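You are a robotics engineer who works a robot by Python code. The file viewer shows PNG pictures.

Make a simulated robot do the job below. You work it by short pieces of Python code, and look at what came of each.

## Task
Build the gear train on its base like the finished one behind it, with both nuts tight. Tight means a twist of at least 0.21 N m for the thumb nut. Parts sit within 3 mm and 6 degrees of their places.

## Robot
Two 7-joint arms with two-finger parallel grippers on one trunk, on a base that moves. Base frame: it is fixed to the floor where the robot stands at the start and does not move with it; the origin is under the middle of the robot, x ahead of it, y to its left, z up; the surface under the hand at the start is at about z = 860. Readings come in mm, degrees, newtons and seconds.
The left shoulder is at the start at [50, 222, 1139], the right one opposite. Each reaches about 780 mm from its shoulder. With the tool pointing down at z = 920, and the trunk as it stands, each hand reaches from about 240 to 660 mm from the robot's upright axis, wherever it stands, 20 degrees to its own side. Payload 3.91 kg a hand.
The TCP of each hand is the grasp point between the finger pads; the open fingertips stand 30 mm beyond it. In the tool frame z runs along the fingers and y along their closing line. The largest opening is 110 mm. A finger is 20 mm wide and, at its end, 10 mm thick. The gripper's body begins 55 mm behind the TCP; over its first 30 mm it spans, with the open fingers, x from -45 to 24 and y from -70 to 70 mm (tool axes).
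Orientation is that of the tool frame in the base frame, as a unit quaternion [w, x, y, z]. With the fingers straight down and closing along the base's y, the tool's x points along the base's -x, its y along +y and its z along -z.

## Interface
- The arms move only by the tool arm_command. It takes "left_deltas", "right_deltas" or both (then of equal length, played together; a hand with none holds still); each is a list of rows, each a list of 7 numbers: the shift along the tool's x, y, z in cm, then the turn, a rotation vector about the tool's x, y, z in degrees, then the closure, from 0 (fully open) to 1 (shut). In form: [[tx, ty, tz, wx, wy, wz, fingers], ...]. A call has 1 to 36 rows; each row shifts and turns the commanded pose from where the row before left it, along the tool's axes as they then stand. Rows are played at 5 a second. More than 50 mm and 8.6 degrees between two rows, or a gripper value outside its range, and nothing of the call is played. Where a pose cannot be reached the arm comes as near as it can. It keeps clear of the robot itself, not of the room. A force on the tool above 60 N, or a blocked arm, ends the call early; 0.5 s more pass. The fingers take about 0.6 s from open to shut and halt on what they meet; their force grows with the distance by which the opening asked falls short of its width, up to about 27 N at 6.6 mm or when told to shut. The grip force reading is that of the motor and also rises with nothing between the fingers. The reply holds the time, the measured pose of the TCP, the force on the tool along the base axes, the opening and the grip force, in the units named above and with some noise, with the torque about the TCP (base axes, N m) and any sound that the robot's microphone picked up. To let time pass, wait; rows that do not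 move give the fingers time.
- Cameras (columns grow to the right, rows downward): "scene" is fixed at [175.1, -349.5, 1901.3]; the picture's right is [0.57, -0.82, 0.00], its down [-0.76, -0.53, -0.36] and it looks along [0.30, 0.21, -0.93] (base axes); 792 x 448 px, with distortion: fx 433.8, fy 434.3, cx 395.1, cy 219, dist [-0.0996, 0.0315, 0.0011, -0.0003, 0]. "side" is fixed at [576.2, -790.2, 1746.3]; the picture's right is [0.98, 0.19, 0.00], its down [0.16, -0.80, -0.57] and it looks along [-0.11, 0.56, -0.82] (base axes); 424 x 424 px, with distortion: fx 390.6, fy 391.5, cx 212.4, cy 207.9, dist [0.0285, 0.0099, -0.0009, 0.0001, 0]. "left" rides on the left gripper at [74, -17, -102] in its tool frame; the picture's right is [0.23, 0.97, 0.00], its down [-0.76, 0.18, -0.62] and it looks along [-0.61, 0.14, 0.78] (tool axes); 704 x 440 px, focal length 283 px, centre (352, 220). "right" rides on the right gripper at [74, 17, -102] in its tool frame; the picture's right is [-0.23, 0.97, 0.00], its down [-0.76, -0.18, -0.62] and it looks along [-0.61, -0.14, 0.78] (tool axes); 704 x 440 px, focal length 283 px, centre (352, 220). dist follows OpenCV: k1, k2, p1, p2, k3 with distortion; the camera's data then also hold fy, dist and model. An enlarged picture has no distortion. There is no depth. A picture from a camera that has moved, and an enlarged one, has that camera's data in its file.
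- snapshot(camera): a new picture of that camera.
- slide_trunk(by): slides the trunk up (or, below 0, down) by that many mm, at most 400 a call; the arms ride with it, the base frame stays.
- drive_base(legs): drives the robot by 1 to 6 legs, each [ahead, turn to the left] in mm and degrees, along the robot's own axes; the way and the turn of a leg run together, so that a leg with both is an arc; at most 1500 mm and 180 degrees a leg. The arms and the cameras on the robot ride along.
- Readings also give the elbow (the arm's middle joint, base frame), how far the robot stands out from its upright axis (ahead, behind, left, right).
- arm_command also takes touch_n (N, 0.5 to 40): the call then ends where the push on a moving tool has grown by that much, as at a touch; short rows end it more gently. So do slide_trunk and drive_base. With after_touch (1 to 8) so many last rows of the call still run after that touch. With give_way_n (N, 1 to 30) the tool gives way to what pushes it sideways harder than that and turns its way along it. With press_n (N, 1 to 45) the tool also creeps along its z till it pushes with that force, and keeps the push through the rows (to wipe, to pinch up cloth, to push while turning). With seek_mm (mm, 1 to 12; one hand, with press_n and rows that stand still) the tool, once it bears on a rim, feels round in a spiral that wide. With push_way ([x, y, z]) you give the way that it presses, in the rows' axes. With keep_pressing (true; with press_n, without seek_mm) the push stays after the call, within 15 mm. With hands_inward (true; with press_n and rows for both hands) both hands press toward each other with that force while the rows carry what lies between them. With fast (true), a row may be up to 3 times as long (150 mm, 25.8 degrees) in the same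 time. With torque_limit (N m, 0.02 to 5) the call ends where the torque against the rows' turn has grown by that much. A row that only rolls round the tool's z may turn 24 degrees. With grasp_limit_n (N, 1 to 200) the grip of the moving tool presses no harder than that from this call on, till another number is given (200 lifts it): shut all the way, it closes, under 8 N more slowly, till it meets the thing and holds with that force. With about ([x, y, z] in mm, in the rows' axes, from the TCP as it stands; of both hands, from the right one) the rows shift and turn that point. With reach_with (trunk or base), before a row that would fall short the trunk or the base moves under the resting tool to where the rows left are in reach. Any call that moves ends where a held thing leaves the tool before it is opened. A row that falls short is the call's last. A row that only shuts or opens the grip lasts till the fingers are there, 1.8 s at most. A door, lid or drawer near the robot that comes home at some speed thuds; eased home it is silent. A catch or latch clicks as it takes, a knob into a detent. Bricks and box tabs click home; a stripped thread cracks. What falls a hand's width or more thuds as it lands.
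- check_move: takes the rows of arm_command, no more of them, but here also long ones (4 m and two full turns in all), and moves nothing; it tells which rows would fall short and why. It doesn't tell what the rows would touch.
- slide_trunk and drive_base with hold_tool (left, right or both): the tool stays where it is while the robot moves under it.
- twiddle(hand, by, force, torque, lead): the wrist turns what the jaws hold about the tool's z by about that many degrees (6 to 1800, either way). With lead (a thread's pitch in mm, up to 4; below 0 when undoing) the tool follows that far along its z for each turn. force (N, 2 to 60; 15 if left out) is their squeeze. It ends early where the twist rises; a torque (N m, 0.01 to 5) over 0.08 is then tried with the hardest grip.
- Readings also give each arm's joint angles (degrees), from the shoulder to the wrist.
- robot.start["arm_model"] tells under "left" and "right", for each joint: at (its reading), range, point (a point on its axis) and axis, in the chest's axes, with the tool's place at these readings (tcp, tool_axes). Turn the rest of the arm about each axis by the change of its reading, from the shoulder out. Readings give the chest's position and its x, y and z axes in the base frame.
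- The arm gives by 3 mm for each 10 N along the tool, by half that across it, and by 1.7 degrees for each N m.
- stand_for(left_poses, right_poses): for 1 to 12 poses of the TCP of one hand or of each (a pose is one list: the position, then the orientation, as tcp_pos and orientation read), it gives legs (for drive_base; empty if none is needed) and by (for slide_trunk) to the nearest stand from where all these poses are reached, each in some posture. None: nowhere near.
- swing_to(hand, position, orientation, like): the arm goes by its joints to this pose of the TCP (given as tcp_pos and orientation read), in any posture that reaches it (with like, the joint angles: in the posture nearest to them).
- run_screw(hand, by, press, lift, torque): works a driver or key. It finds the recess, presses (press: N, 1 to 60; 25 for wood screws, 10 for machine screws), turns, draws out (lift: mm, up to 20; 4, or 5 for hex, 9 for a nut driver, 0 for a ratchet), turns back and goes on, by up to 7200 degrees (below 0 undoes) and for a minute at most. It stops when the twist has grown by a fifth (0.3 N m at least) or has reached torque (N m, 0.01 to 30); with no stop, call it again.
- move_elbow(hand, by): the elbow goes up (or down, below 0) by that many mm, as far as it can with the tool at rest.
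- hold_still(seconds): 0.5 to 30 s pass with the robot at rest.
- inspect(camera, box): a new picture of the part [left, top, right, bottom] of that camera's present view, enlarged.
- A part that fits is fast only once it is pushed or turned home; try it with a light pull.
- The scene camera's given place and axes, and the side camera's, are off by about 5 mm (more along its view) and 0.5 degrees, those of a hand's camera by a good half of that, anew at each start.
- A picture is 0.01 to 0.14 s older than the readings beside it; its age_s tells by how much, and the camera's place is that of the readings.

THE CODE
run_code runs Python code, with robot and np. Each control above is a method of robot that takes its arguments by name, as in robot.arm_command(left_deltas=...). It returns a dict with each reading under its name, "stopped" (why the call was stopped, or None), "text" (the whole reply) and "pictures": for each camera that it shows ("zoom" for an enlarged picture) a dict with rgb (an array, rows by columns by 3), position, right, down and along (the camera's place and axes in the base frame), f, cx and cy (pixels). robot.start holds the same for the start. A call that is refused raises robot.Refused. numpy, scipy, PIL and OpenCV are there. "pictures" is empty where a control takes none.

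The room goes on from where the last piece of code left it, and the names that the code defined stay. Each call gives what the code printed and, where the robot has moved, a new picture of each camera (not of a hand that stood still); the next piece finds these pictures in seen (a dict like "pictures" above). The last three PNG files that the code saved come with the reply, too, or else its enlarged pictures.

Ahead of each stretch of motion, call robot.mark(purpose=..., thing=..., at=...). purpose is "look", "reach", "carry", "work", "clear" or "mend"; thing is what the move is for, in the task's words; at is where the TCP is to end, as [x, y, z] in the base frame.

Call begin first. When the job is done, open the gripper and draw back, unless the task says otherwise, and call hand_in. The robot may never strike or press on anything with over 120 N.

Request:
begin()

```text
The code runs in /workdir/runs/start0.
time_s: 0.0
left_tcp_pos: [403.6, -0.2, 1165.8]
left_orientation: [0.0, 0.0, 1.0, 0.0]
left_ft_force: [0.4, 0.1, 0.3]
left_torque: [0.01, -0.02, -0.02]
left_gripper_width: 109.8
left_finger_force: 0.2
left_joint angles: [110.0, 10.2, -74.3, 81.5, 107.8, -111.1, 77.4]
left_elbow: [325.8, 257.3, 1247.2]
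right_tcp_pos: [344.2, -308.8, 999.4]
right_orientation: [0.0, 0.0, 1.0, 0.0]
right_ft_force: [0.8, 0.2, -0.3]
right_torque: [0.03, 0.01, 0.04]
right_gripper_width: 109.9
right_finger_force: 0.2
right_joint angles: [-22.7, 119.1, 21.3, 123.8, 110.6, -72.3, 41.6]
right_elbow: [123.6, -480.3, 1269.9]
trunk travel left (down, up): [-381.0, 102.0]
robot x, y, heading: [-1.1, 0.9, 0.3]
stands out: [449.0, 293.0, 321.0, 553.0]
chest position: [-0.6, -0.3, 1138.6]
chest axes: [[1.0, 0.0, 0.0], [0.0, 1.0, 0.0], [0.0, 0.0, 1.0]]
at 0 s; pictures: scene, right, left, side
```

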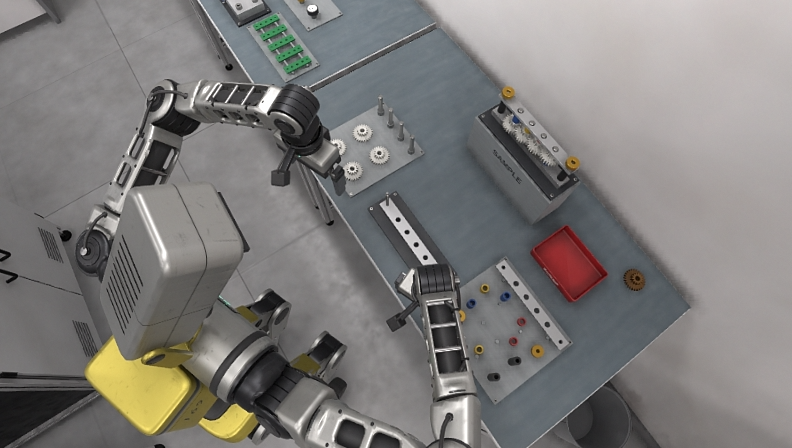

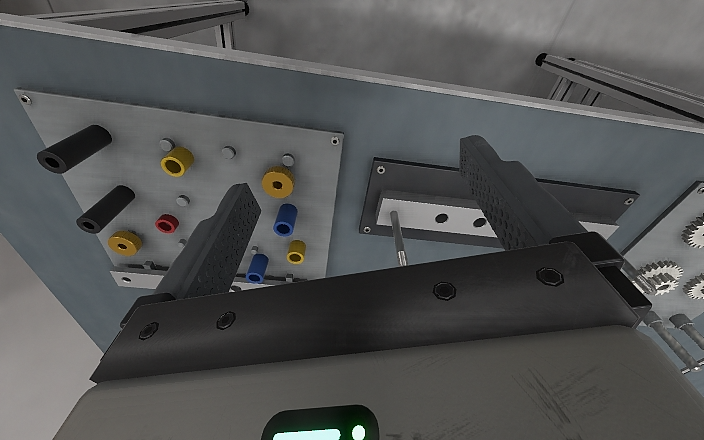

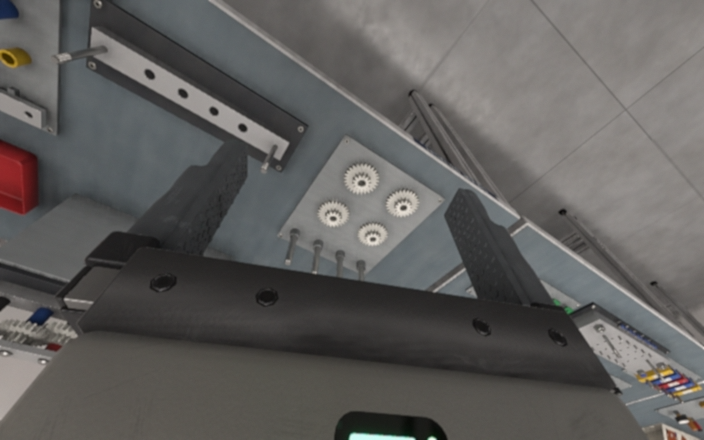

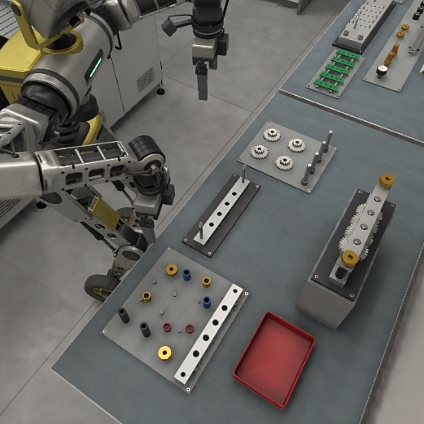

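```python
from PIL import Image
import cv2
def save(p,name,scale=1):
    im=Image.fromarray(p['rgb'])
    if scale!=1: im=im.resize((int(im.width*scale),int(im.height*scale)),Image.LANCZOS)
    im.save(name)
Z={}
def zoom(cam,box,name):
    r=robot.inspect(camera=cam,box=box)
    p=r['pictures']['zoom']; Z[name]=p; save(p,name+'.png'); 
    print(name,p['rgb'].shape,{k:v for k,v in p.items() if k!='rgb'})
    return p
zoom('scene',[470,75,600,205],'sc_sample')
zoom('side',[300,165,420,305],'sd_sample')
zoom('scene',[440,245,590,405],'sc_tray')
print(robot.start.keys())
print(robot.start['arm_model'])
```

```text
sc_sample (447, 792, 3) {'position': array([ 175.1, -349.5, 1901.3]), 'right': array([ 0.5736, -0.8191,  0.    ]), 'down': array([-0.7635, -0.5347, -0.3622]), 'along': array([ 0.2967,  0.2078, -0.9321]), 'f': 1438.0, 'cx': -79.7, 'cy': 493.4, 'age_s': 0.023}
sd_sample (424, 424, 3) {'position': array([ 576.2, -790.2, 1746.3]), 'right': array([0.9809, 0.1945, 0.    ]), 'down': array([ 0.1592, -0.8026, -0.5749]), 'along': array([-0.1118,  0.5639, -0.8182]), 'f': 1188.2, 'cx': -228.4, 'cy': 129.8, 'age_s': 0.022}
sc_tray (447, 792, 3) {'position': array([ 175.1, -349.5, 1901.3]), 'right': array([ 0.5736, -0.8191,  0.    ]), 'down': array([-0.7635, -0.5347, -0.3622]), 'along': array([ 0.2967,  0.2078, -0.9321]), 'f': 1165.8, 'cx': 64.0, 'cy': -69.9, 'age_s': 0.023}
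dict_keys(['stopped', 'text', 'time_s', 'left_tcp_pos', 'left_orientation', 'left_ft_force', 'left_torque', 'left_gripper_width', 'left_finger_force', 'left_joint angles', 'left_elbow', 'right_tcp_pos', 'right_orientation', 'right_ft_force', 'right_torque', 'right_gripper_width', 'right_finger_force', 'right_joint angles', 'right_elbow', 'trunk travel left (down, up)', 'robot x, y, heading', 'stands out', 'chest position', 'chest axes', 'pictures', 'arm_model'])
{'left': {'at': [109.96, 10.21, -74.26, 81.48, 107.84, -111.07, 77.37], 'range': [[-66.0, 170.0], [-23.0, 147.0], [-147.0, 147.0], [2.0, 144.0], [-164.0, 164.0], [-115.0, 115.0], [-172.0, 172.0]], 'point': [[50.0, 157.8, 0.0], [50.0, 222.2, 0.0], [132.6, 238.1, 30.0], [326.6, 256.1, 106.3], [363.5, 178.5, 145.1], [403.5, 0.1, 215.5], [403.5, 0.1, 160.5]], 'axis': [[0.0, -1.0, 0.0], [-0.3414, 0.0, 0.9399], [-0.925, -0.1773, -0.336], [0.3738, -0.267, -0.8882], [-0.204, 0.9106, -0.3595], [-0.9758, -0.2187, 0.0], [0.0, 0.0001, 1.0]], 'slides': [False, False, False, False, False, False, False], 'tcp': [403.5, 0.1, 25.5], 'tool_axes': [[-1.0, 0.0001, 0.0], [0.0001, 1.0, -0.0001], [0.0, -0.0001, -1.0]]}, 'right': {'at': [-22.69, 119.05, 21.29, 123.77, 110.64, -72.27, 41.56], 'range': [[-66.0, 170.0], [-23.0, 147.0], [-147.0, 147.0], [2.0, 144.0], [-164.0, 164.0], [-115.0, 115.0], [-172.0, 172.0]], 'point': [[50.0, -157.8, 0.0], [50.0, -222.2, 0.0], [66.7, -300.3, 40.0], [125.4, -478.9, 132.0], [205.1, -433.1, 110.7], [344.5, -309.3, 51.0], [344.5, -309.2, -4.0]], 'axis': [[0.0, -1.0, 0.0], [-0.9226, 0.0, 0.3858], [0.1874, -0.8742, 0.448], [-0.0208, 0.4525, 0.8915], [0.7122, 0.6325, -0.3045], [0.664, -0.7478, -0.0004], [-0.0002, 0.0004, -1.0]], 'slides': [False, False, False, False, False, False, False], 'tcp': [344.5, -309.2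, -139.0], 'tool_axes': [[-1.0, -0.0008, 0.0002], [-0.0008, 1.0, 0.0004], [-0.0002, 0.0004, -1.0]]}}
at 0 s; pictures: sc_sample.png, sd_sample.png, sc_tray.png
```

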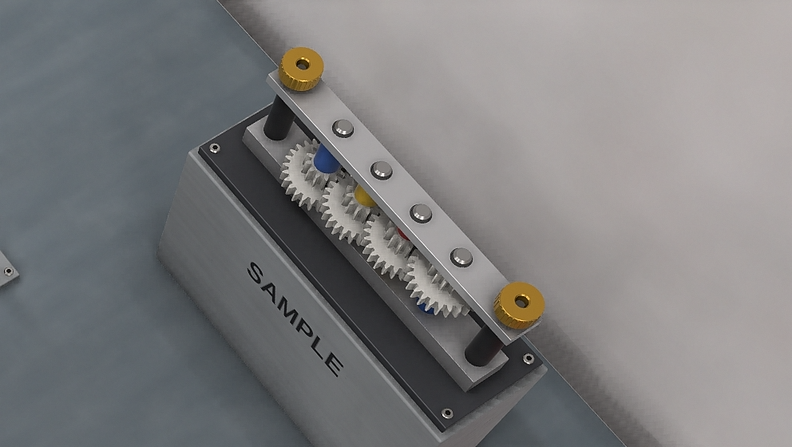

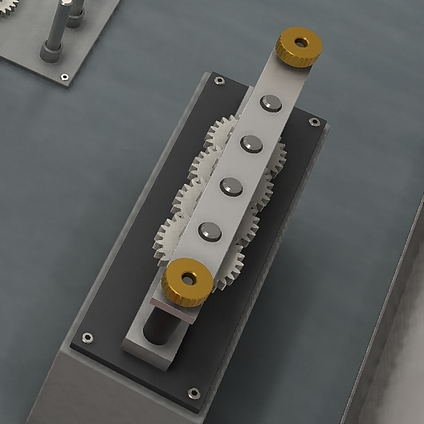

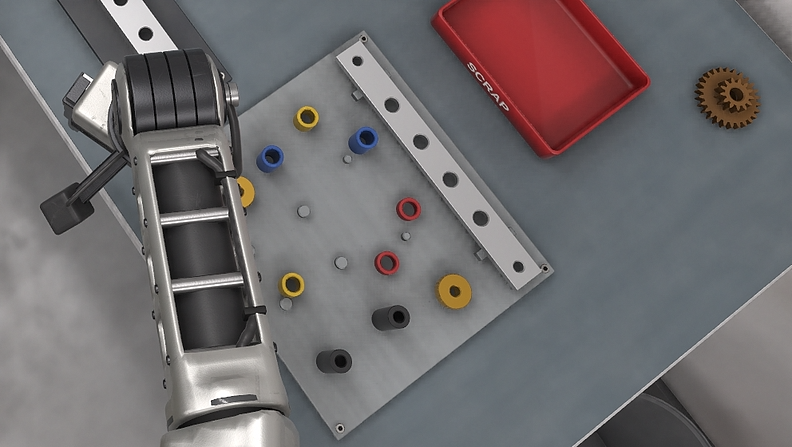

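```python
zoom('scene',[490,100,550,145],'a')
zoom('scene',[520,135,580,180],'b')
zoom('scene',[320,90,440,200],'c')
```

```text
a (447, 792, 3) {'position': array([ 175.1, -349.5, 1901.3]), 'right': array([ 0.5736, -0.8191,  0.    ]), 'down': array([-0.7635, -0.5347, -0.3622]), 'along': array([ 0.2967,  0.2078, -0.9321]), 'f': 4141.3, 'cx': -816.0, 'cy': 1158.9, 'age_s': 0.023}
b (447, 792, 3) {'position': array([ 175.1, -349.5, 1901.3]), 'right': array([ 0.5736, -0.8191,  0.    ]), 'down': array([-0.7635, -0.5347, -0.3622]), 'along': array([ 0.2967,  0.2078, -0.9321]), 'f': 4165.1, 'cx': -1116.7, 'cy': 824.7, 'age_s': 0.023}
c (447, 792, 3) {'position': array([ 175.1, -349.5, 1901.3]), 'right': array([ 0.5736, -0.8191,  0.    ]), 'down': array([-0.7635, -0.5347, -0.3622]), 'along': array([ 0.2967,  0.2078, -0.9321]), 'f': 1739.4, 'cx': 457.2, 'cy': 523.2, 'age_s': 0.023}
at 0 s; pictures: a.png, b.png, c.png
```

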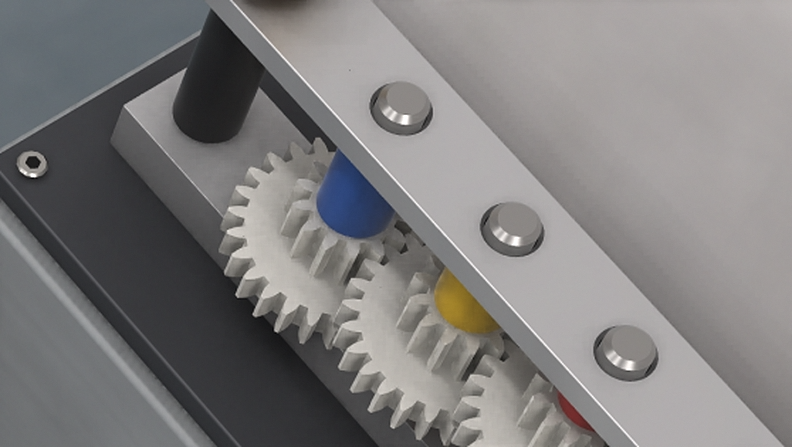

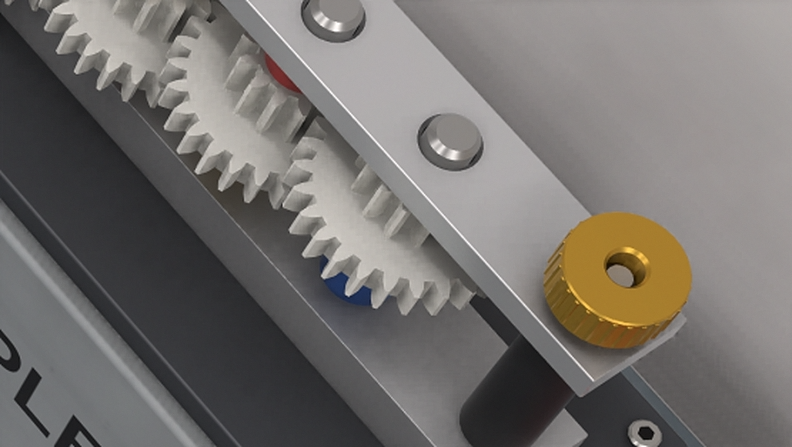

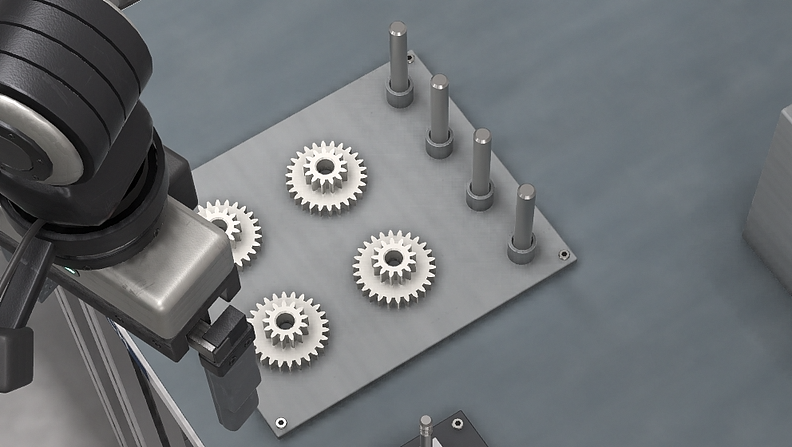

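```python
zoom('side',[235,110,340,200],'d')
zoom('side',[175,160,275,260],'e')
zoom('side',[100,245,255,400],'f')
for n in 'def': save(Z[n],n+'.png',2)
```

```text
d (424, 424, 3) {'position': array([ 576.2, -790.2, 1746.3]), 'right': array([0.9809, 0.1945, 0.    ]), 'down': array([ 0.1592, -0.8026, -0.5749]), 'along': array([-0.1118,  0.5639, -0.8182]), 'f': 1583.0, 'cx': -91.6, 'cy': 425.0, 'age_s': 0.022}
e (424, 424, 3) {'position': array([ 576.2, -790.2, 1746.3]), 'right': array([0.9809, 0.1945, 0.    ]), 'down': array([ 0.1592, -0.8026, -0.5749]), 'along': array([-0.1118,  0.5639, -0.8182]), 'f': 1657.6, 'cx': 158.5, 'cy': 202.9, 'age_s': 0.022}
f (424, 424, 3) {'position': array([ 576.2, -790.2, 1746.3]), 'right': array([0.9809, 0.1945, 0.    ]), 'down': array([ 0.1592, -0.8026, -0.5749]), 'along': array([-0.1118,  0.5639, -0.8182]), 'f': 1070.8, 'cx': 307.2, 'cy': -99.8, 'age_s': 0.022}
at 0 s; pictures: d.png, e.png, f.png
```

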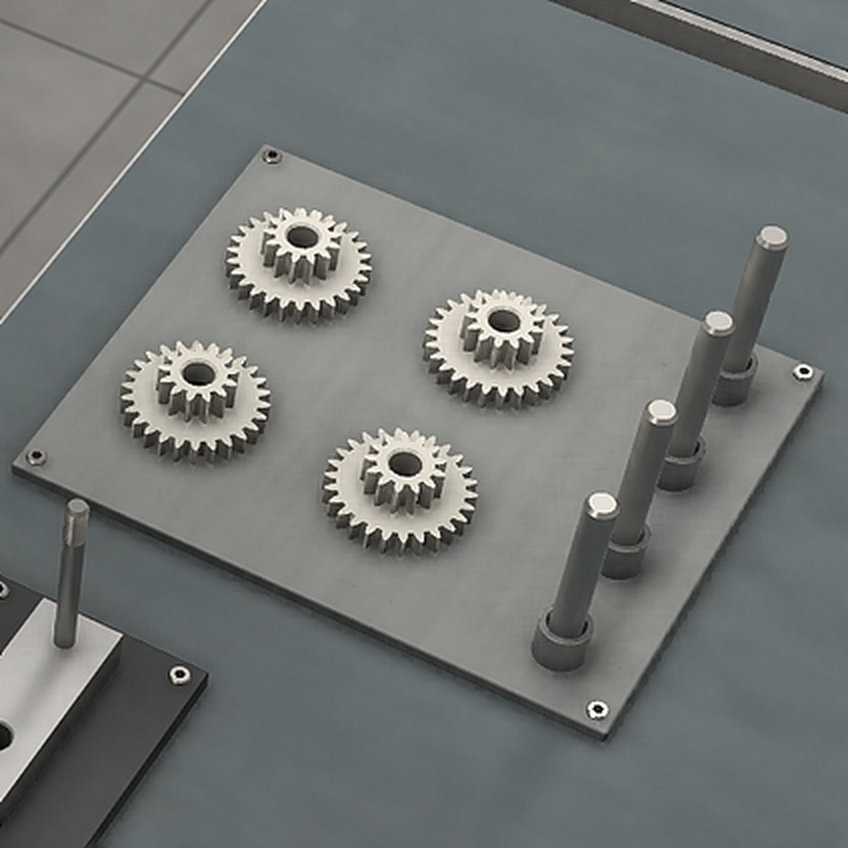

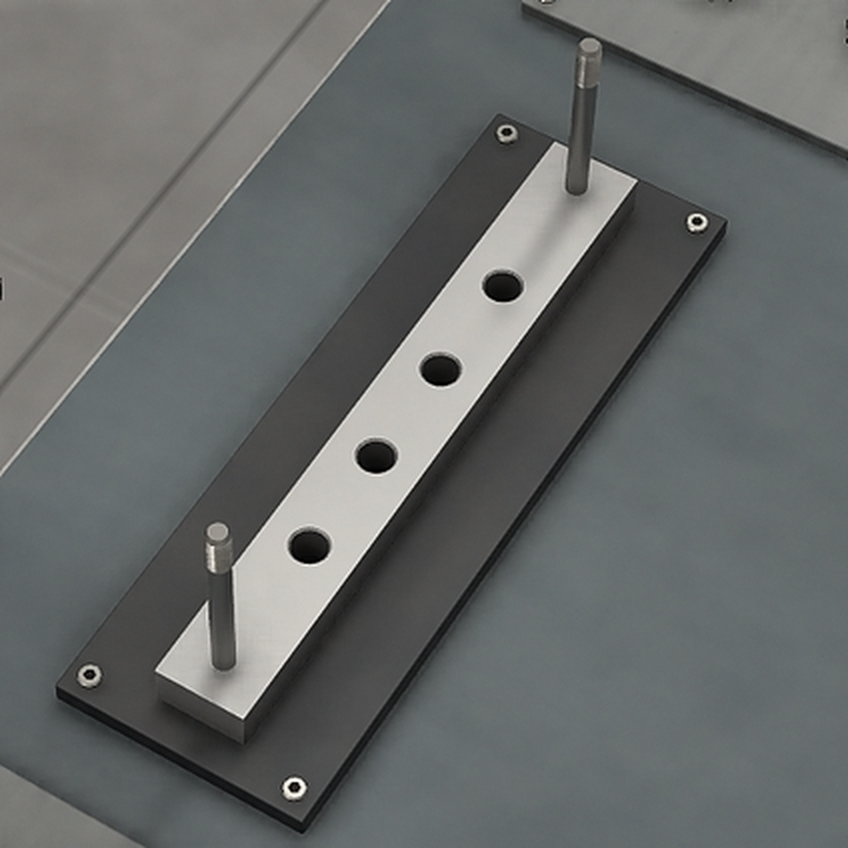

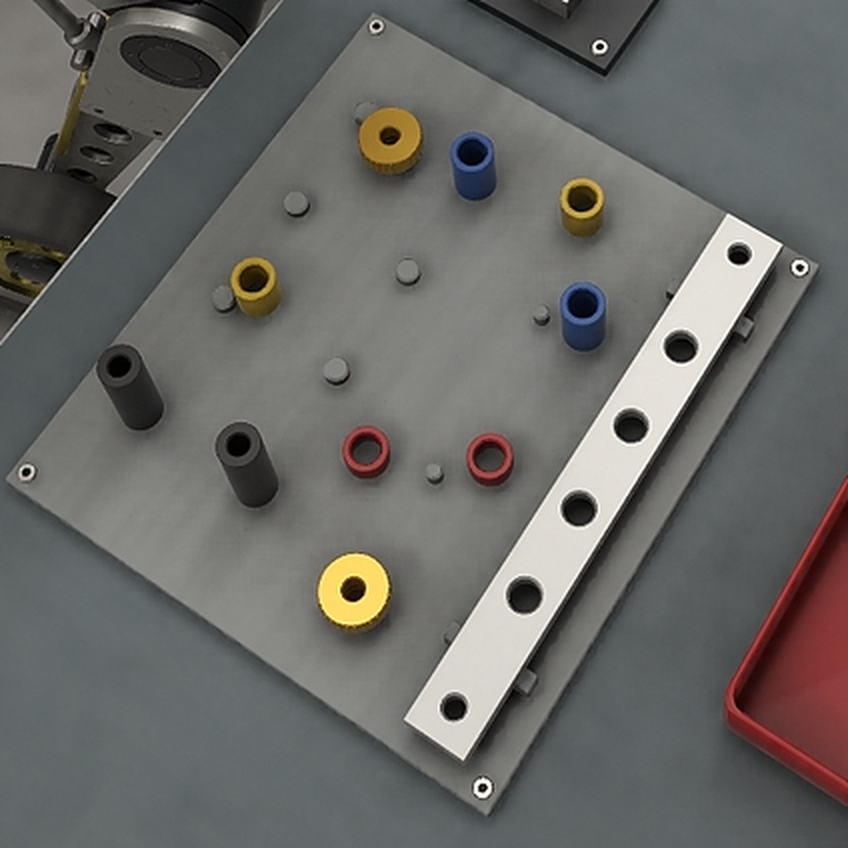

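```python
zoom('left',[0,280,140,370],'g')
zoom('left',[270,130,450,290],'h')
zoom('left',[40,0,320,180],'i')
```

```text
g (440, 704, 3) {'position': array([ 328.3,  -17.2, 1266.6]), 'right': array([-2.264e-01,  9.741e-01,  9.000e-04]), 'down': array([0.762 , 0.1766, 0.623 ]), 'along': array([ 0.6066,  0.1417, -0.7822]), 'f': 1384.9, 'cx': 1720.9, 'cy': -293.3, 'age_s': 0.019}
h (440, 704, 3) {'position': array([ 328.3,  -17.2, 1266.6]), 'right': array([-2.264e-01,  9.741e-01,  9.000e-04]), 'down': array([0.762 , 0.1766, 0.623 ]), 'along': array([ 0.6066,  0.1417, -0.7822]), 'f': 779.0, 'cx': 330.0, 'cy': 247.5, 'age_s': 0.019}
i (440, 704, 3) {'position': array([ 328.3,  -17.2, 1266.6]), 'right': array([-2.264e-01,  9.741e-01,  9.000e-04]), 'down': array([0.762 , 0.1766, 0.623 ]), 'along': array([ 0.6066,  0.1417, -0.7822]), 'f': 692.4, 'cx': 772.4, 'cy': 537.8, 'age_s': 0.019}
at 0 s; pictures: g.png, h.png, i.png
```

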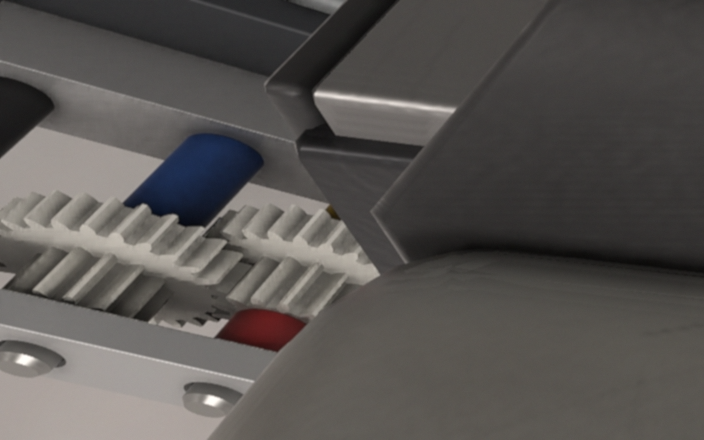

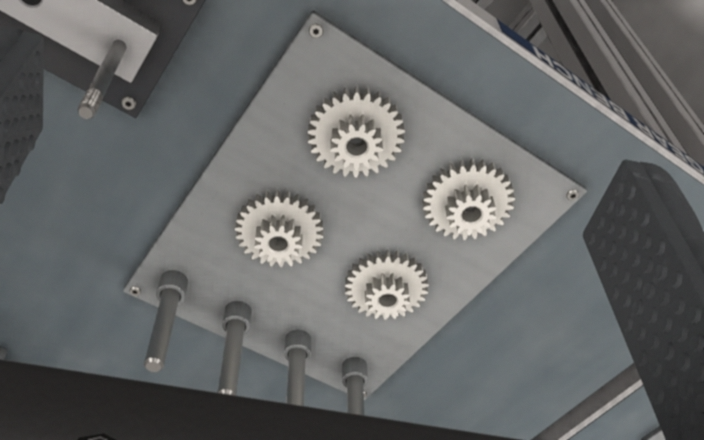

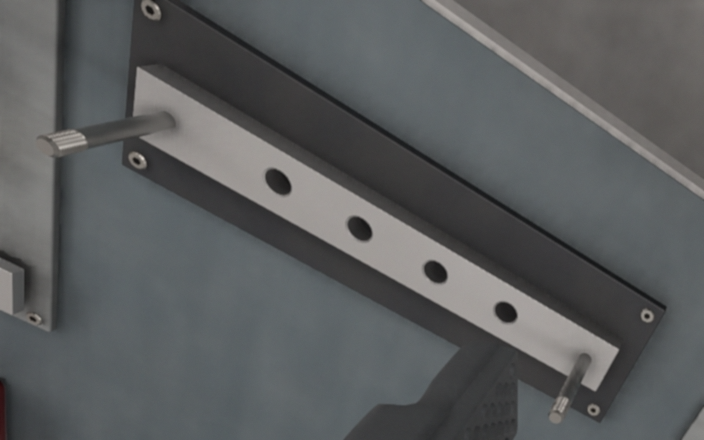

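```python
zoom('right',[0,80,200,290],'j')
zoom('right',[150,120,360,300],'k')
zoom('right',[350,140,650,290],'l')
```

```text
j (440, 704, 3) {'position': array([ 271.8, -292.1, 1102.7]), 'right': array([2.244e-01, 9.745e-01, 7.000e-04]), 'down': array([ 0.7624, -0.176 ,  0.6228]), 'along': array([ 0.6071, -0.1392, -0.7824]), 'f': 593.5, 'cx': 737.5, 'cy': 293.3, 'age_s': 0.033}
k (440, 704, 3) {'position': array([ 271.8, -292.1, 1102.7]), 'right': array([2.244e-01, 9.745e-01, 7.000e-04]), 'down': array([ 0.7624, -0.176 ,  0.6228]), 'along': array([ 0.6071, -0.1392, -0.7824]), 'f': 692.4, 'cx': 589.1, 'cy': 244.4, 'age_s': 0.033}
l (440, 704, 3) {'position': array([ 271.8, -292.1, 1102.7]), 'right': array([2.244e-01, 9.745e-01, 7.000e-04]), 'down': array([ 0.7624, -0.176 ,  0.6228]), 'along': array([ 0.6071, -0.1392, -0.7824]), 'f': 664.7, 'cx': 4.7, 'cy': 231.7, 'age_s': 0.033}
at 0 s; pictures: j.png, k.png, l.png
```

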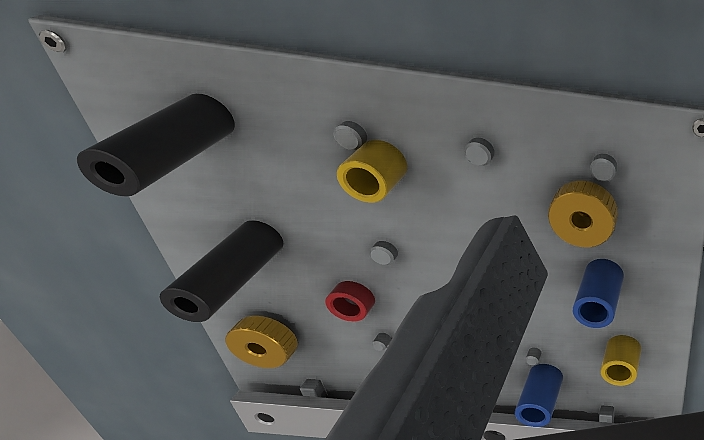

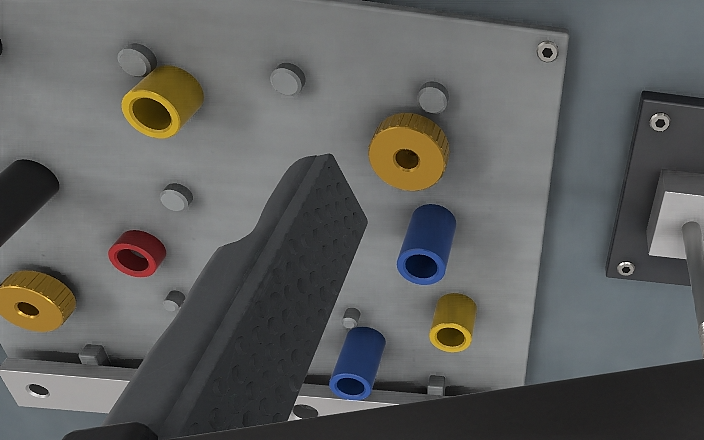

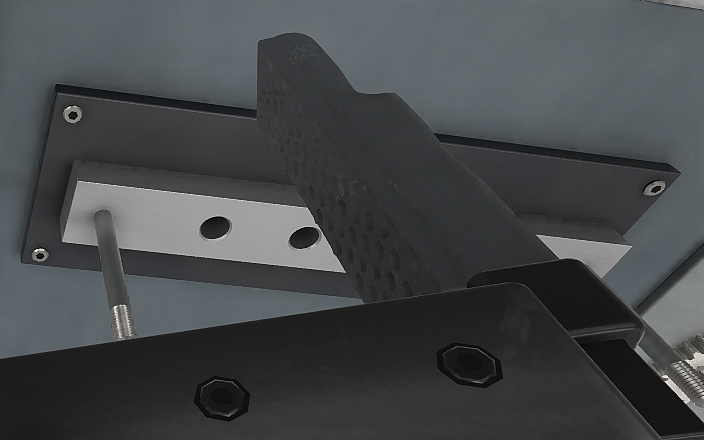

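```python
from scipy.spatial.transform import Rotation as Rot
from scipy.optimize import least_squares
np.set_printoptions(precision=2,suppress=True,linewidth=160)
def RC(p):
    R=np.array([p['right'],p['down'],p['along']],float).T
    u,s,vt=np.linalg.svd(R); return u@vt,np.array(p['position'],float)
def ray(p,uv):
    R,C=RC(p); d=R@np.array([(uv[0]-p['cx'])/p['f'],(uv[1]-p['cy'])/p['f'],1]); return C,d/np.linalg.norm(d)
def proj(p,X):
    R,C=RC(p); q=(np.asarray(X,float)-C)@R
    return np.stack([p['cx']+p['f']*q[...,0]/q[...,2],p['cy']+p['f']*q[...,1]/q[...,2]],-1)
def tri(obs):
    A=np.zeros((3,3));b=np.zeros(3);rs=[]
    for p,uv in obs:
        C,d=ray(p,uv);M=np.eye(3)-np.outer(d,d);A+=M;b+=M@C;rs.append((C,M))
    X=np.linalg.solve(A,b);return X,np.array([np.linalg.norm(M@(X-C)) for C,M in rs])
def onz(p,uv,z):
    C,d=ray(p,uv);return C+d*(z-C[2])/d[2]
h=lambda x,y:(x/2,y/2)
pts={
'bs_nr':[('e',h(89,676)),('l',(72,114)),('i',(150,9)),('k',(659,122))],
'bs_fr':[('e',h(294,787)),('l',(40,255)),('i',(137,160)),('k',(626,268))],
'bs_nl':[('e',h(506,132)),('l',(654,188)),('i',(647,316))],
'bs_fl':[('e',h(696,222)),('i',(593,410)),('c',(457,423))],
'h4':[('e',h(309,545)),('l',(215,228)),('i',(278,181))],
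'h3':[('e',h(376,455)),('l',(304,238)),('i',(359,228))],
'h2':[('e',h(440,369)),('i',(435,271))],
'h1':[('e',h(502,285)),('i',(505,312))],
'studL':[('e',h(590,46)),('i',(555,417)),('c',(426,420))],
'studR':[('e',h(217,531)),('i',(46,146))],
'gs_nr':[('d',h(36,457)),('h',(316,31)),('c',(281,423))],
'gs_fr':[('d',h(597,709)),('h',(135,290)),('c',(564,254))],
'gs_nl':[('d',h(272,156)),('h',(572,194))],
'gA':[('d',h(198,373)),('h',(357,146)),('c',(286,321))],
'gB':[('d',h(404,463)),('h',(278,244)),('c',(394,258))],
'gC':[('d',h(302,236)),('h',(472,214))],
'gD':[('d',h(504,319)),('h',(388,300)),('c',(326,166))],
's1':[('d',h(600,503)),('h',(153,366)),('c',(527,190))],
's2':[('d',h(660,410)),('c',(483,134))],
's3':[('d',h(718,321)),('c',(440,80))],
's4':[('d',h(771,236)),('c',(398,27))],
'ts_nl':[('f',h(376,26)),('k',(547,51))],
'ts_nr':[('f',h(27,471)),('j',(52,41)),('sc_tray',(340,428))],
'ts_fl':[('f',h(799,267)),('i',(35,318)),('sc_tray',(363,39))],
'ts_fr':[('f',h(482,787)),('sc_tray',(545,268))],
'nutA':[('f',h(390,135)),('k',(407,158))],
'nutB':[('f',h(353,588)),('j',(257,348)),('sc_tray',(455,291))],
'blueA':[('f',h(472,151)),('k',(421,266)),('sc_tray',(271,156))],
'blueB':[('f',h(583,302)),('k',(350,386)),('sc_tray',(365,138))],
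'yelA':[('f',h(582,198)),('k',(450,336)),('sc_tray',(307,117))],
'yelB':[('f',h(253,278)),('k',(150,114)),('sc_tray',(293,284))],
'redA':[('f',h(366,449)),('k',(133,259)),('sc_tray',(387,263))],
'redB':[('f',h(490,456)),('sc_tray',(409,209))],
'postA':[('f',h(119,366)),('j',(108,172)),('sc_tray',(340,361))],
'postB':[('f',h(238,443)),('j',(185,305)),('sc_tray',(398,316))],
'barL':[('f',h(738,253)),('sc_tray',(357,61))],
'barR':[('f',h(453,707)),('sc_tray',(518,266)),('j',(264,418))],
}
P0={}
for k,o in pts.items():
    X,r=tri([(Z[n],uv) for n,uv in o]);P0[k]=X;print(k,X,r)
for i in range(3):
    r=robot.snapshot(camera='left');print(r['text']);print({k:v for k,v in r['pictures']['left'].items() if k!='rgb'})
```

```text
bs_nr [ 404.21 -294.93  863.15] [2.18 0.45 2.86 0.45]
bs_fr [ 474.05 -321.43  863.73] [2.11 0.49 2.67 0.2 ]
bs_nl [495.88 -54.49 863.45] [1.48 1.59 1.77]
bs_fl [565.12 -79.75 861.47] [1.65 2.09 2.93]
h4 [ 463.42 -244.02  877.76] [1.94 1.09 2.74]
h3 [ 477.7  -206.75  877.96] [1.88 1.11 2.57]
h2 [ 491.79 -169.62  876.21] [1.94 1.94]
h1 [ 506.25 -132.21  876.44] [1.61 1.61]
studL [523.56 -85.19 947.78] [1.61 1.78 2.17]
studR [ 445.73 -290.31  949.42] [2.17 2.17]
gs_nr [499.58  16.83 856.71] [0.91 1.79 2.28]
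gs_fr [711.94 -65.66 859.43] [1.67 1.85 2.43]
gs_nl [569.05 197.76 855.93] [0.27 0.27]
gA [554.67  53.1  875.49] [0.51 1.21 1.46]
gB [634.38  21.61 877.17] [0.84 1.28 1.92]
gC [585.72 133.4  875.44] [0.16 0.16]
gD [665.61 102.62 876.76] [0.4  0.81 1.14]
s1 [696.45 -41.31 938.81] [1.07 1.14 1.89]
s2 [715.86   8.63 935.04] [0.28 0.28]
s3 [734.13  55.88 934.98] [0.32 0.32]
s4 [751.8  102.8  935.44] [0.14 0.14]
ts_nl [ 369.37 -329.3   859.71] [1.15 1.15]
ts_nr [ 278.93 -558.71  863.06] [4.51 4.04 4.7 ]
ts_fl [ 579.62 -408.39  860.02] [3.59 2.59 3.74]
ts_fr [ 493.25 -639.24  845.83] [0.72 0.72]
nutA [ 392.99 -390.07  874.99] [1.58 1.58]
nutB [ 426.14 -581.67  876.05] [3.99 3.52 4.66]
blueA [ 431.46 -394.93  889.2 ] [2.98 3.46 4.91]
blueB [ 492.45 -453.83  889.75] [3.89 3.6  5.37]
yelA [ 482.09 -403.09  878.72] [3.06 3.24 4.69]
yelB [ 351.44 -466.57  880.24] [3.51 3.63 4.52]
redA [ 415.35 -525.03  869.06] [4.16 3.8  5.24]
redB [ 467.62 -515.74  854.6 ] [1.2 1.2]
postA [ 317.03 -524.16  912.33] [4.29 3.76 4.74]
postB [ 373.45 -545.18  912.71] [4.04 3.58 4.68]
barL [ 554.88 -410.62  864.35] [1.43 1.43]
barR [ 475.07 -616.68  876.25] [4.45 5.43 4.04]
taken
{'position': array([ 328.3,  -17.2, 1266.6]), 'right': array([-0.23,  0.97,  0.  ]), 'down': array([0.76, 0.18, 0.62]), 'along': array([ 0.61,  0.14, -0.78]), 'f': 283.3, 'cx': 352.0, 'cy': 220.0, 'age_s': 0.019}
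taken
{'position': array([ 328.3,  -17.2, 1266.6]), 'right': array([-0.23,  0.97,  0.  ]), 'down': array([0.76, 0.18, 0.62]), 'along': array([ 0.61,  0.14, -0.78]), 'f': 283.3, 'cx': 352.0, 'cy': 220.0, 'age_s': 0.019}
taken
{'position': array([ 328.3,  -17.2, 1266.6]), 'right': array([-0.23,  0.97,  0.  ]), 'down': array([0.76, 0.18, 0.62]), 'along': array([ 0.61,  0.14, -0.78]), 'f': 283.3, 'cx': 352.0, 'cy': 220.0, 'age_s': 0.019}
at 0 s; pictures: none, as the robot has not moved
```

```python
FULL={c:robot.start['pictures'][c] for c in ['scene','side','left','right']}
for c in ['scene','side']: print({k:v for k,v in FULL[c].items() if k!='rgb'})
def projfull(p,X):
    R,C=RC(p); q=(np.asarray(X,float)-C)@R
    x,y=q[0]/q[2],q[1]/q[2]
    if 'dist' in p:
        k1,k2,p1,p2,k3=p['dist'];r2=x*x+y*y;s=1+k1*r2+k2*r2*r2+k3*r2**3
        x,y=x*s+2*p1*x*y+p2*(r2+2*x*x),y*s+p1*(r2+2*y*y)+2*p2*x*y
    return np.array([p['cx']+p['f']*x,p['cy']+p.get('fy',p['f'])*y])
def zat(cam,X,mag=6,name=None,full=None):
    p=full or (FULL[cam] if cam in('scene','side') else robot.snapshot(camera=cam)['pictures'][cam])
    H,W=p['rgb'].shape[:2];c=projfull(p,X);w,hh=W/mag/2,H/mag/2
    c[0]=np.clip(c[0],w,W-w);c[1]=np.clip(c[1],hh,H-hh)
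    z=robot.inspect(camera=cam,box=[int(round(v)) for v in (c[0]-w,c[1]-hh,c[0]+w,c[1]+hh)])['pictures']['zoom']
    z['cam']=cam
    if name: Z[name]=z
    return z
def ortho(p,c,half,res,z=None,ang=0):
    # top view: image up = +u, image left = +v
    n=int(round(2*half/res)); s=(np.arange(n)+.5)*res-half
    a=np.radians(ang);U=np.array([np.cos(a),np.sin(a),0]);V=np.array([-np.sin(a),np.cos(a),0])
    c=np.array(c,float).copy()
    if z is not None:c[2]=z
    G=c-s[:,None,None]*U-s[None,:,None]*V
    uv=(proj(p,G)-0.5).astype(np.float32)
    return cv2.remap(p['rgb'],uv[...,0],uv[...,1],cv2.INTER_CUBIC)
rows=[]
for cam in ['side','scene','left']:
    row=[]
    for g in 'ABCD':
        z=zat(cam,P0['g'+g],8)
        row.append(ortho(z,P0['g'+g],42,0.22,z=868,ang=-21))
    rows.append(np.hstack(row))
Image.fromarray(np.vstack(rows)).save('gears.png')
```

```text
{'position': array([ 175.1, -349.5, 1901.3]), 'right': array([ 0.57, -0.82,  0.  ]), 'down': array([-0.76, -0.53, -0.36]), 'along': array([ 0.3 ,  0.21, -0.93]), 'f': 433.8, 'cx': 395.1, 'cy': 219.0, 'fy': 434.3, 'dist': array([-0.1 ,  0.03,  0.  , -0.  ,  0.  ]), 'model': 'radial', 'age_s': 0.023}
{'position': array([ 576.2, -790.2, 1746.3]), 'right': array([0.98, 0.19, 0.  ]), 'down': array([ 0.16, -0.8 , -0.57]), 'along': array([-0.11,  0.56, -0.82]), 'f': 390.6, 'cx': 212.4, 'cy': 207.9, 'fy': 391.5, 'dist': array([ 0.03,  0.01, -0.  ,  0.  ,  0.  ]), 'model': 'radial', 'age_s': 0.022}
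at 0 s; pictures: gears.png
```

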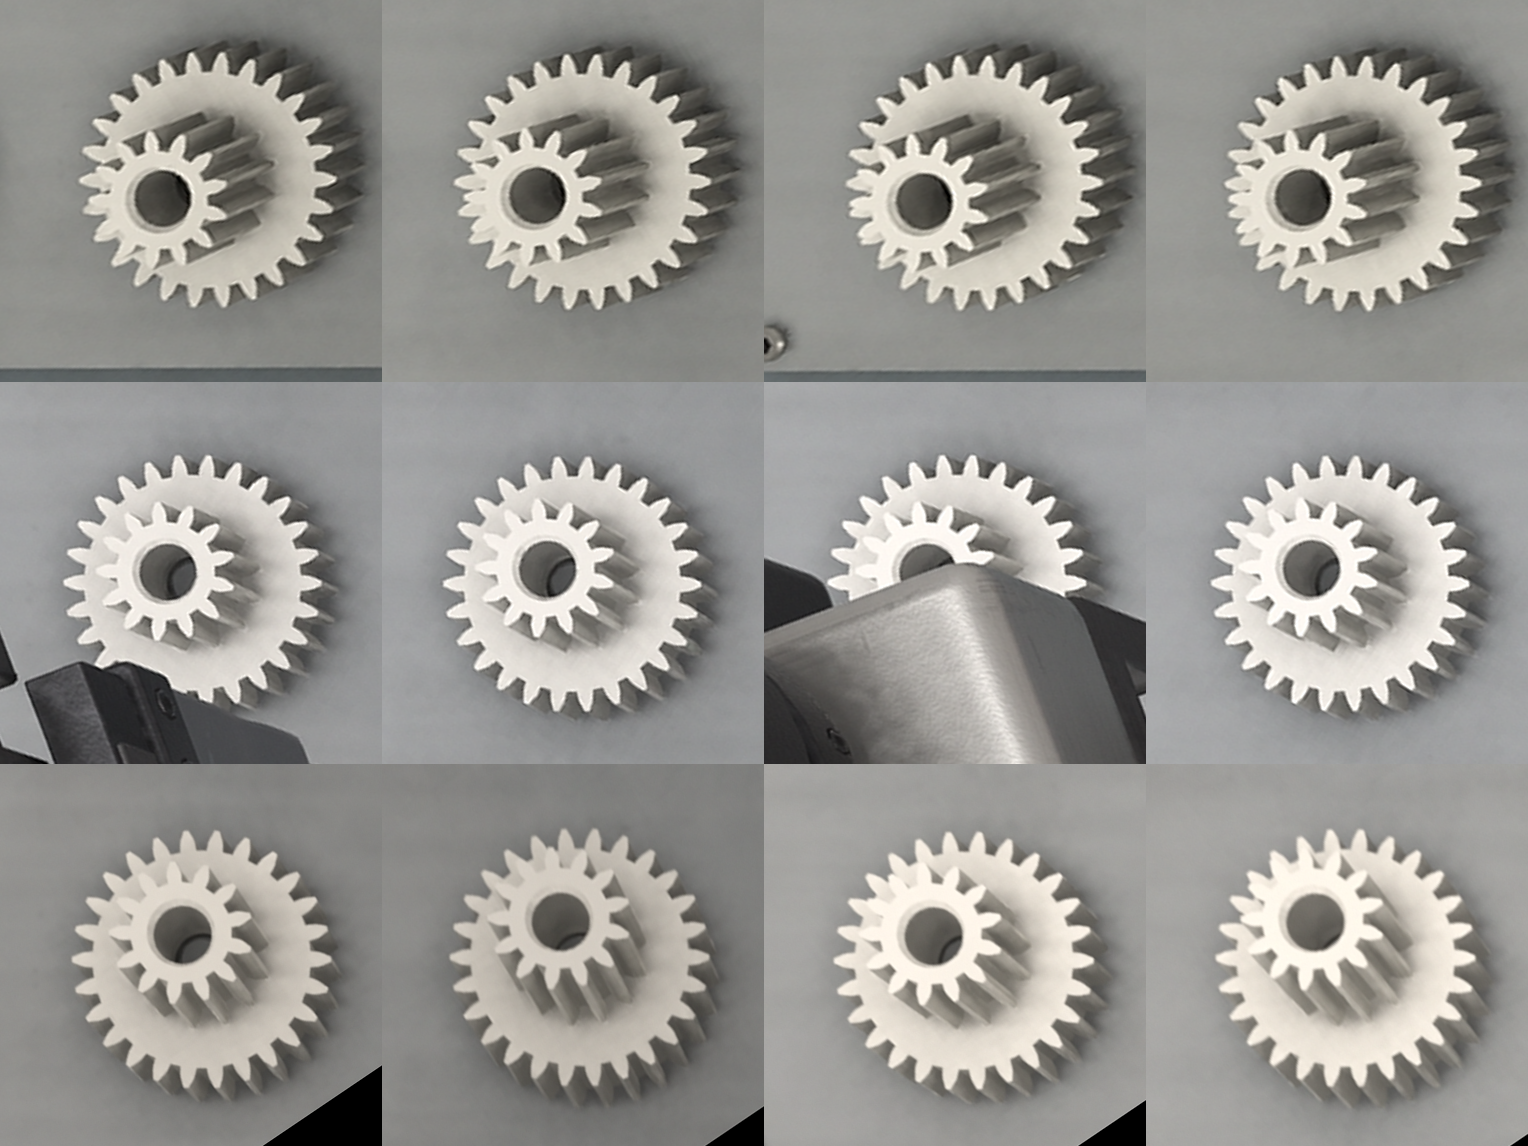

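```python
P0['gs_fl']=onz(Z['d'],h(803,372),858)
P0['ts_fr']=onz(Z['f'],h(482,787),860)
P0['ss_nl'],_=tri([(Z['sc_sample'],(214,148)),(Z['sd_sample'],(219,80))])
P0['ss_nr'],_=tri([(Z['sc_sample'],(447,413)),(Z['sd_sample'],(87,338))])
P0['ss_fr'],_=tri([(Z['sc_sample'],(528,358)),(Z['sd_sample'],(194,393))])
SCREWS=['bs_nr','bs_fr','bs_nl','bs_fl','gs_nr','gs_fr','gs_nl','gs_fl','ts_nl','ts_nr','ts_fl','ts_fr','ss_nl','ss_nr','ss_fr']
print([P0[k] for k in SCREWS[-3:]])
T0={}
rows=[]
for cam in ['scene','side','left','right']:
    row=[]
    for k in SCREWS:
        z=zat(cam,P0[k],6,full=FULL[cam]);T0[cam,k]=z
        o=ortho(z,P0[k],12,0.2,ang=-21).copy()
        cv2.putText(o,k,(2,10),0,0.4,(255,0,0));row.append(o)
    rows.append(np.hstack(row))
Image.fromarray(np.vstack(rows)).save('scr.png')
print({k:v for k,v in robot.start.items() if k not in('pictures','arm_model','text')})
```

```text
[array([ 806.93, -170.36, 1010.36]), array([ 716.4 , -409.58, 1006.66]), array([ 786.75, -435.97, 1006.55])]
{'stopped': None, 'time_s': 0.0, 'left_tcp_pos': [403.6, -0.2, 1165.8], 'left_orientation': [0.0, 0.0, 1.0, 0.0], 'left_ft_force': [0.4, 0.1, 0.3], 'left_torque': [0.01, -0.02, -0.02], 'left_gripper_width': 109.8, 'left_finger_force': 0.2, 'left_joint angles': [110.0, 10.2, -74.3, 81.5, 107.8, -111.1, 77.4], 'left_elbow': [325.8, 257.3, 1247.2], 'right_tcp_pos': [344.2, -308.8, 999.4], 'right_orientation': [0.0, 0.0, 1.0, 0.0], 'right_ft_force': [0.8, 0.2, -0.3], 'right_torque': [0.03, 0.01, 0.04], 'right_gripper_width': 109.9, 'right_finger_force': 0.2, 'right_joint angles': [-22.7, 119.1, 21.3, 123.8, 110.6, -72.3, 41.6], 'right_elbow': [123.6, -480.3, 1269.9], 'trunk travel left (down, up)': [-381.0, 102.0], 'robot x, y, heading': [-1.1, 0.9, 0.3], 'stands out': [449.0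, 293.0, 321.0, 553.0], 'chest position': [-0.6, -0.3, 1138.6], 'chest axes': [[1.0, 0.0, 0.0], [0.0, 1.0, 0.0], [0.0, 0.0, 1.0]]}
at 0 s; pictures: scr.png
```

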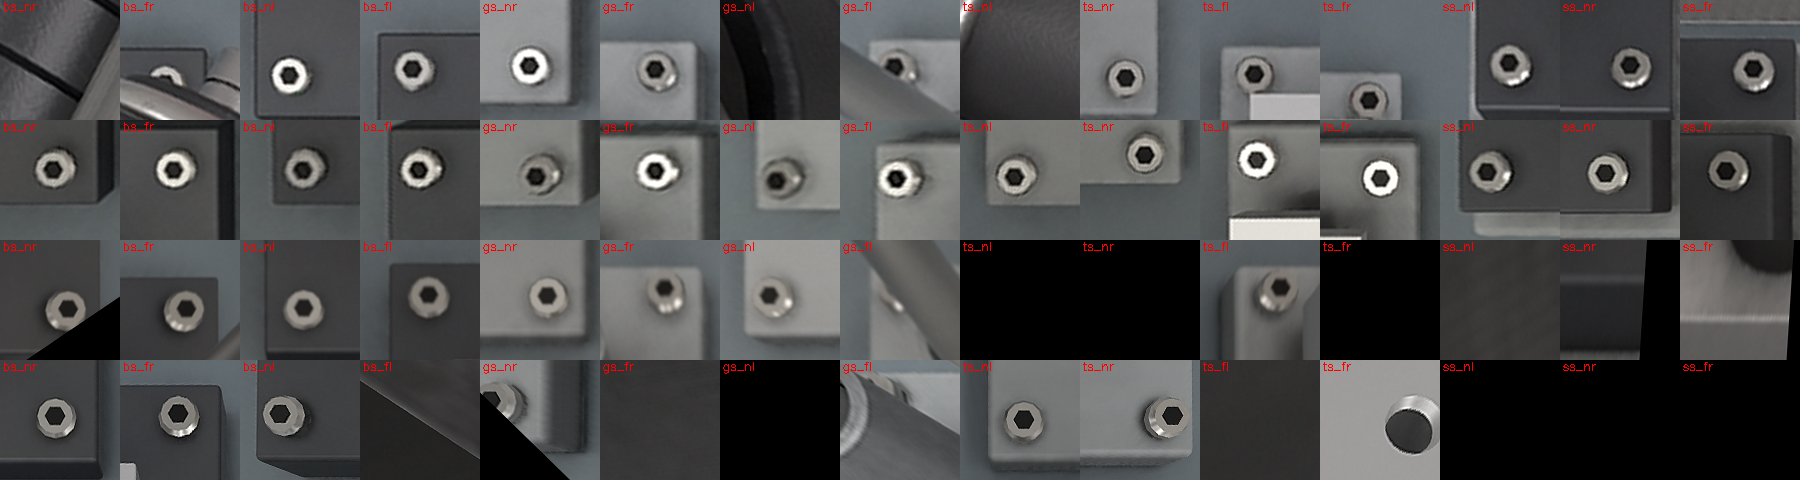

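```python
from scipy import ndimage as ndi
def axes(ang):
    a=np.radians(ang);return np.array([np.cos(a),np.sin(a),0]),np.array([-np.sin(a),np.cos(a),0])
def o2w(c,half,res,ang,xy):
    U,V=axes(ang);return np.array(c,float)-((xy[1]+.5)*res-half)*U-((xy[0]+.5)*res-half)*V
def nrm(p,X):
    uv=proj(p,X);return np.array([(uv[0]-p['cx'])/p['f'],(uv[1]-p['cy'])/p['f']])
def find_screw(p,X,half=12,res=0.1):
    o=ortho(p,X,half,res,ang=-21).astype(np.float32).mean(2)
    n=int(2.9/res);yy,xx=np.mgrid[-n:n+1,-n:n+1]*res;rr=np.hypot(xx,yy)
    t=ndi.gaussian_filter((rr>1.95).astype(np.float32),2);m=(rr<2.9).astype(np.float32)
    s=cv2.matchTemplate(o,t,cv2.TM_CCOEFF_NORMED,mask=m);s[~np.isfinite(s)]=0;s[s>1.001]=0
    y,x=np.unravel_index(s.argmax(),s.shape);sc=s[y,x];cx,cy=x+n,y+n
    Y,Xg=np.mgrid[:o.shape[0],:o.shape[1]]
    for it in range(3):
        r=np.hypot(Xg-cx,Y-cy)*res
        lo=np.median(o[r<1.2]);hi=np.median(o[(r>2.4)&(r<2.8)])
        if hi-lo<12: return None,0
        w=np.clip(((lo+hi)/2-o)/(hi-lo)*2+.5,0,1)*(r<2.7)
        cx,cy=(w*Xg).sum()/w.sum(),(w*Y).sum()/w.sum()
    if o[r<3].min()<1: sc=0
    return o2w(X,half,res,-21,(cx,cy)),sc
OBS=[]   # (view, point, normalized xy, sigma_rad)
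VIEWS={} # view -> (cam, R, C) as reported
for cam in ['scene','side','left','right']:
    v=cam if cam in('scene','side') else cam+'0'
    VIEWS[v]=(cam,)+RC(FULL[cam])
    for k in SCREWS:
        X,sc=find_screw(T0[cam,k],P0[k])
        if sc>0.85 and (cam,k) not in[('scene','gs_fl')]:
            OBS.append((v,k,nrm(T0[cam,k],X),0.3/T0[cam,k]['f']));print(cam,k,round(float(sc),2),end='; ')
PT={k:P0[k].copy() for k in SCREWS}
MNT={c:np.zeros(6) for c in['scene','side','left','right']};VE={}
def app(R,C,e): return R@Rot.from_rotvec(np.radians(e[3:])).as_matrix(),C+R@e[:3]
def vpose(v,MNT=None,VE_=None):
    MNT=MNT or globals()['MNT'];VE_=VE if VE_ is None else VE_
    cam,R,C=VIEWS[v]
    if v in VE_: R,C=app(R,C,VE_[v])
    return app(R,C,MNT[cam])
LEVEL=[['bs_nr','bs_fr','bs_nl','bs_fl'],['gs_nr','gs_fr','gs_nl','gs_fl','ts_nl','ts_nr','ts_fl','ts_fr'],['ss_nl','ss_nr','ss_fr']]
def BA(verbose=True):
    pk=sorted({o[1] for o in OBS});vk=[v for v in VIEWS if v not in('scene','side')];ck=list(MNT)
    for v in vk: VE.setdefault(v,np.zeros(6))
    x0=np.concatenate([MNT[c] for c in ck]+[VE[v] for v in vk]+[PT[k] for k in pk])
    allv=list(VIEWS);iv=np.array([allv.index(o[0]) for o in OBS]);ip=np.array([pk.index(o[1]) for o in OBS])
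    xy=np.array([o[2] for o in OBS]);sg=np.array([o[3] for o in OBS])
    def un(x):
        M={c:x[6*i:6*i+6] for i,c in enumerate(ck)};n=6*len(ck)
        E={v:x[n+6*i:n+6*i+6] for i,v in enumerate(vk)};n+=6*len(vk)
        return M,E,x[n:].reshape(-1,3)
    Pin=np.array([PT[k] for k in pk])
    def f(x):
        M,E,P=un(x);ps=[vpose(v,M,E) for v in allv]
        Rs=np.array([p[0] for p in ps]);Cs=np.array([p[1] for p in ps])
        q=np.einsum('ni,nij->nj',P[ip]-Cs[iv],Rs[iv]);r=(q[:,:2]/q[:,2:]-xy)/sg[:,None]
        out=[r.ravel()]
        for c in ck: out.append(M[c]/(np.array([3,3,6,.3,.3,.3])*(1 if c in('scene','side') else .55)))
        for v in vk: out.append(E[v]/np.array([.7,.7,.7,.1,.1,.1]))
        for g in LEVEL:
            z=np.array([P[pk.index(k),2] for k in g if k in pk]);out.append((z-z.mean())/0.03)
        out.append(((P-Pin)/100).ravel())
        return np.concatenate(out)
    s=least_squares(f,x0,loss='soft_l1',f_scale=2,x_scale='jac')
    M,E,P=un(s.x);MNT.update(M);VE.update(E);PT.update({k:P[i] for i,k in enumerate(pk)})
    r=s.fun[:2*len(OBS)].reshape(-1,2)
    if verbose:
        print('\nrms',np.sqrt((r**2).mean()),[(o[0],o[1],ri) for o,ri in zip(OBS,r) if np.abs(ri).max()>3])
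        for c in ck:print(c,MNT[c])
    return s
BA()
for k in SCREWS:print(k,PT[k])
for a,b in[('bs_nr','bs_nl'),('bs_fr','bs_fl'),('bs_nr','bs_fr'),('gs_nr','gs_fr'),('gs_nr','gs_nl'),('ts_nr','ts_nl'),('ts_fr','ts_fl'),('ts_nr','ts_fr'),('ss_nr','ss_nl'),('ss_nr','ss_fr')]:
    d=PT[b]-PT[a];print(a,b,round(np.linalg.norm(d),2),round(np.degrees(np.arctan2(d[1],d[0])),2))
```

```text
scene bs_nl 0.97; scene ss_nl 0.97; side bs_nl 0.98; side gs_nl 0.97; side ts_fr 0.96; side ss_nl 0.97; left bs_nr 0.96; left bs_fr 0.96; left bs_nl 0.96; left bs_fl 0.96; left gs_nr 0.96; left gs_fr 0.94; left gs_nl 0.95; left ts_fl 0.97; 
rms 0.02475554357376266 []
scene [ 0.22 -0.09 -4.62  0.01  0.09 -0.23]
side [-1.31 -0.25  2.66  0.26 -0.13  0.17]
left [-0.09  0.22  1.87 -0.01 -0.01 -0.03]
right [ 0. -0. -0. -0. -0.  0.]
bs_nr [ 402.53 -291.44  868.27]
bs_fr [ 471.66 -317.65  868.27]
bs_nl [493.22 -53.99 868.27]
bs_fl [562.37 -80.36 868.27]
gs_nr [496.64  14.31 866.79]
gs_fr [707.34 -66.16 866.79]
gs_nl [564.89 193.06 866.79]
gs_fl [782.3  115.42 858.  ]
ts_nl [ 369.37 -329.3   859.71]
ts_nr [ 278.93 -558.71  863.06]
ts_fl [ 577.4  -405.42  866.79]
ts_fr [ 490.77 -637.88  866.79]
ss_nl [ 801.75 -174.03 1020.73]
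ss_nr [ 716.4  -409.58 1006.66]
ss_fr [ 786.75 -435.97 1006.55]
bs_nr bs_nl 254.18 69.1
bs_fr bs_fl 254.04 69.08
bs_nr bs_fr 73.93 -20.76
gs_nr gs_fr 225.55 -20.9
gs_nr gs_nl 191.33 69.1
ts_nr ts_nl 246.62 68.48
ts_fr ts_fl 248.08 69.56
ts_nr ts_fr 226.18 -20.49
ss_nr ss_nl 250.93 70.08
ss_nr ss_fr 75.13 -20.57
at 0 s; pictures: none, as the robot has not moved
```

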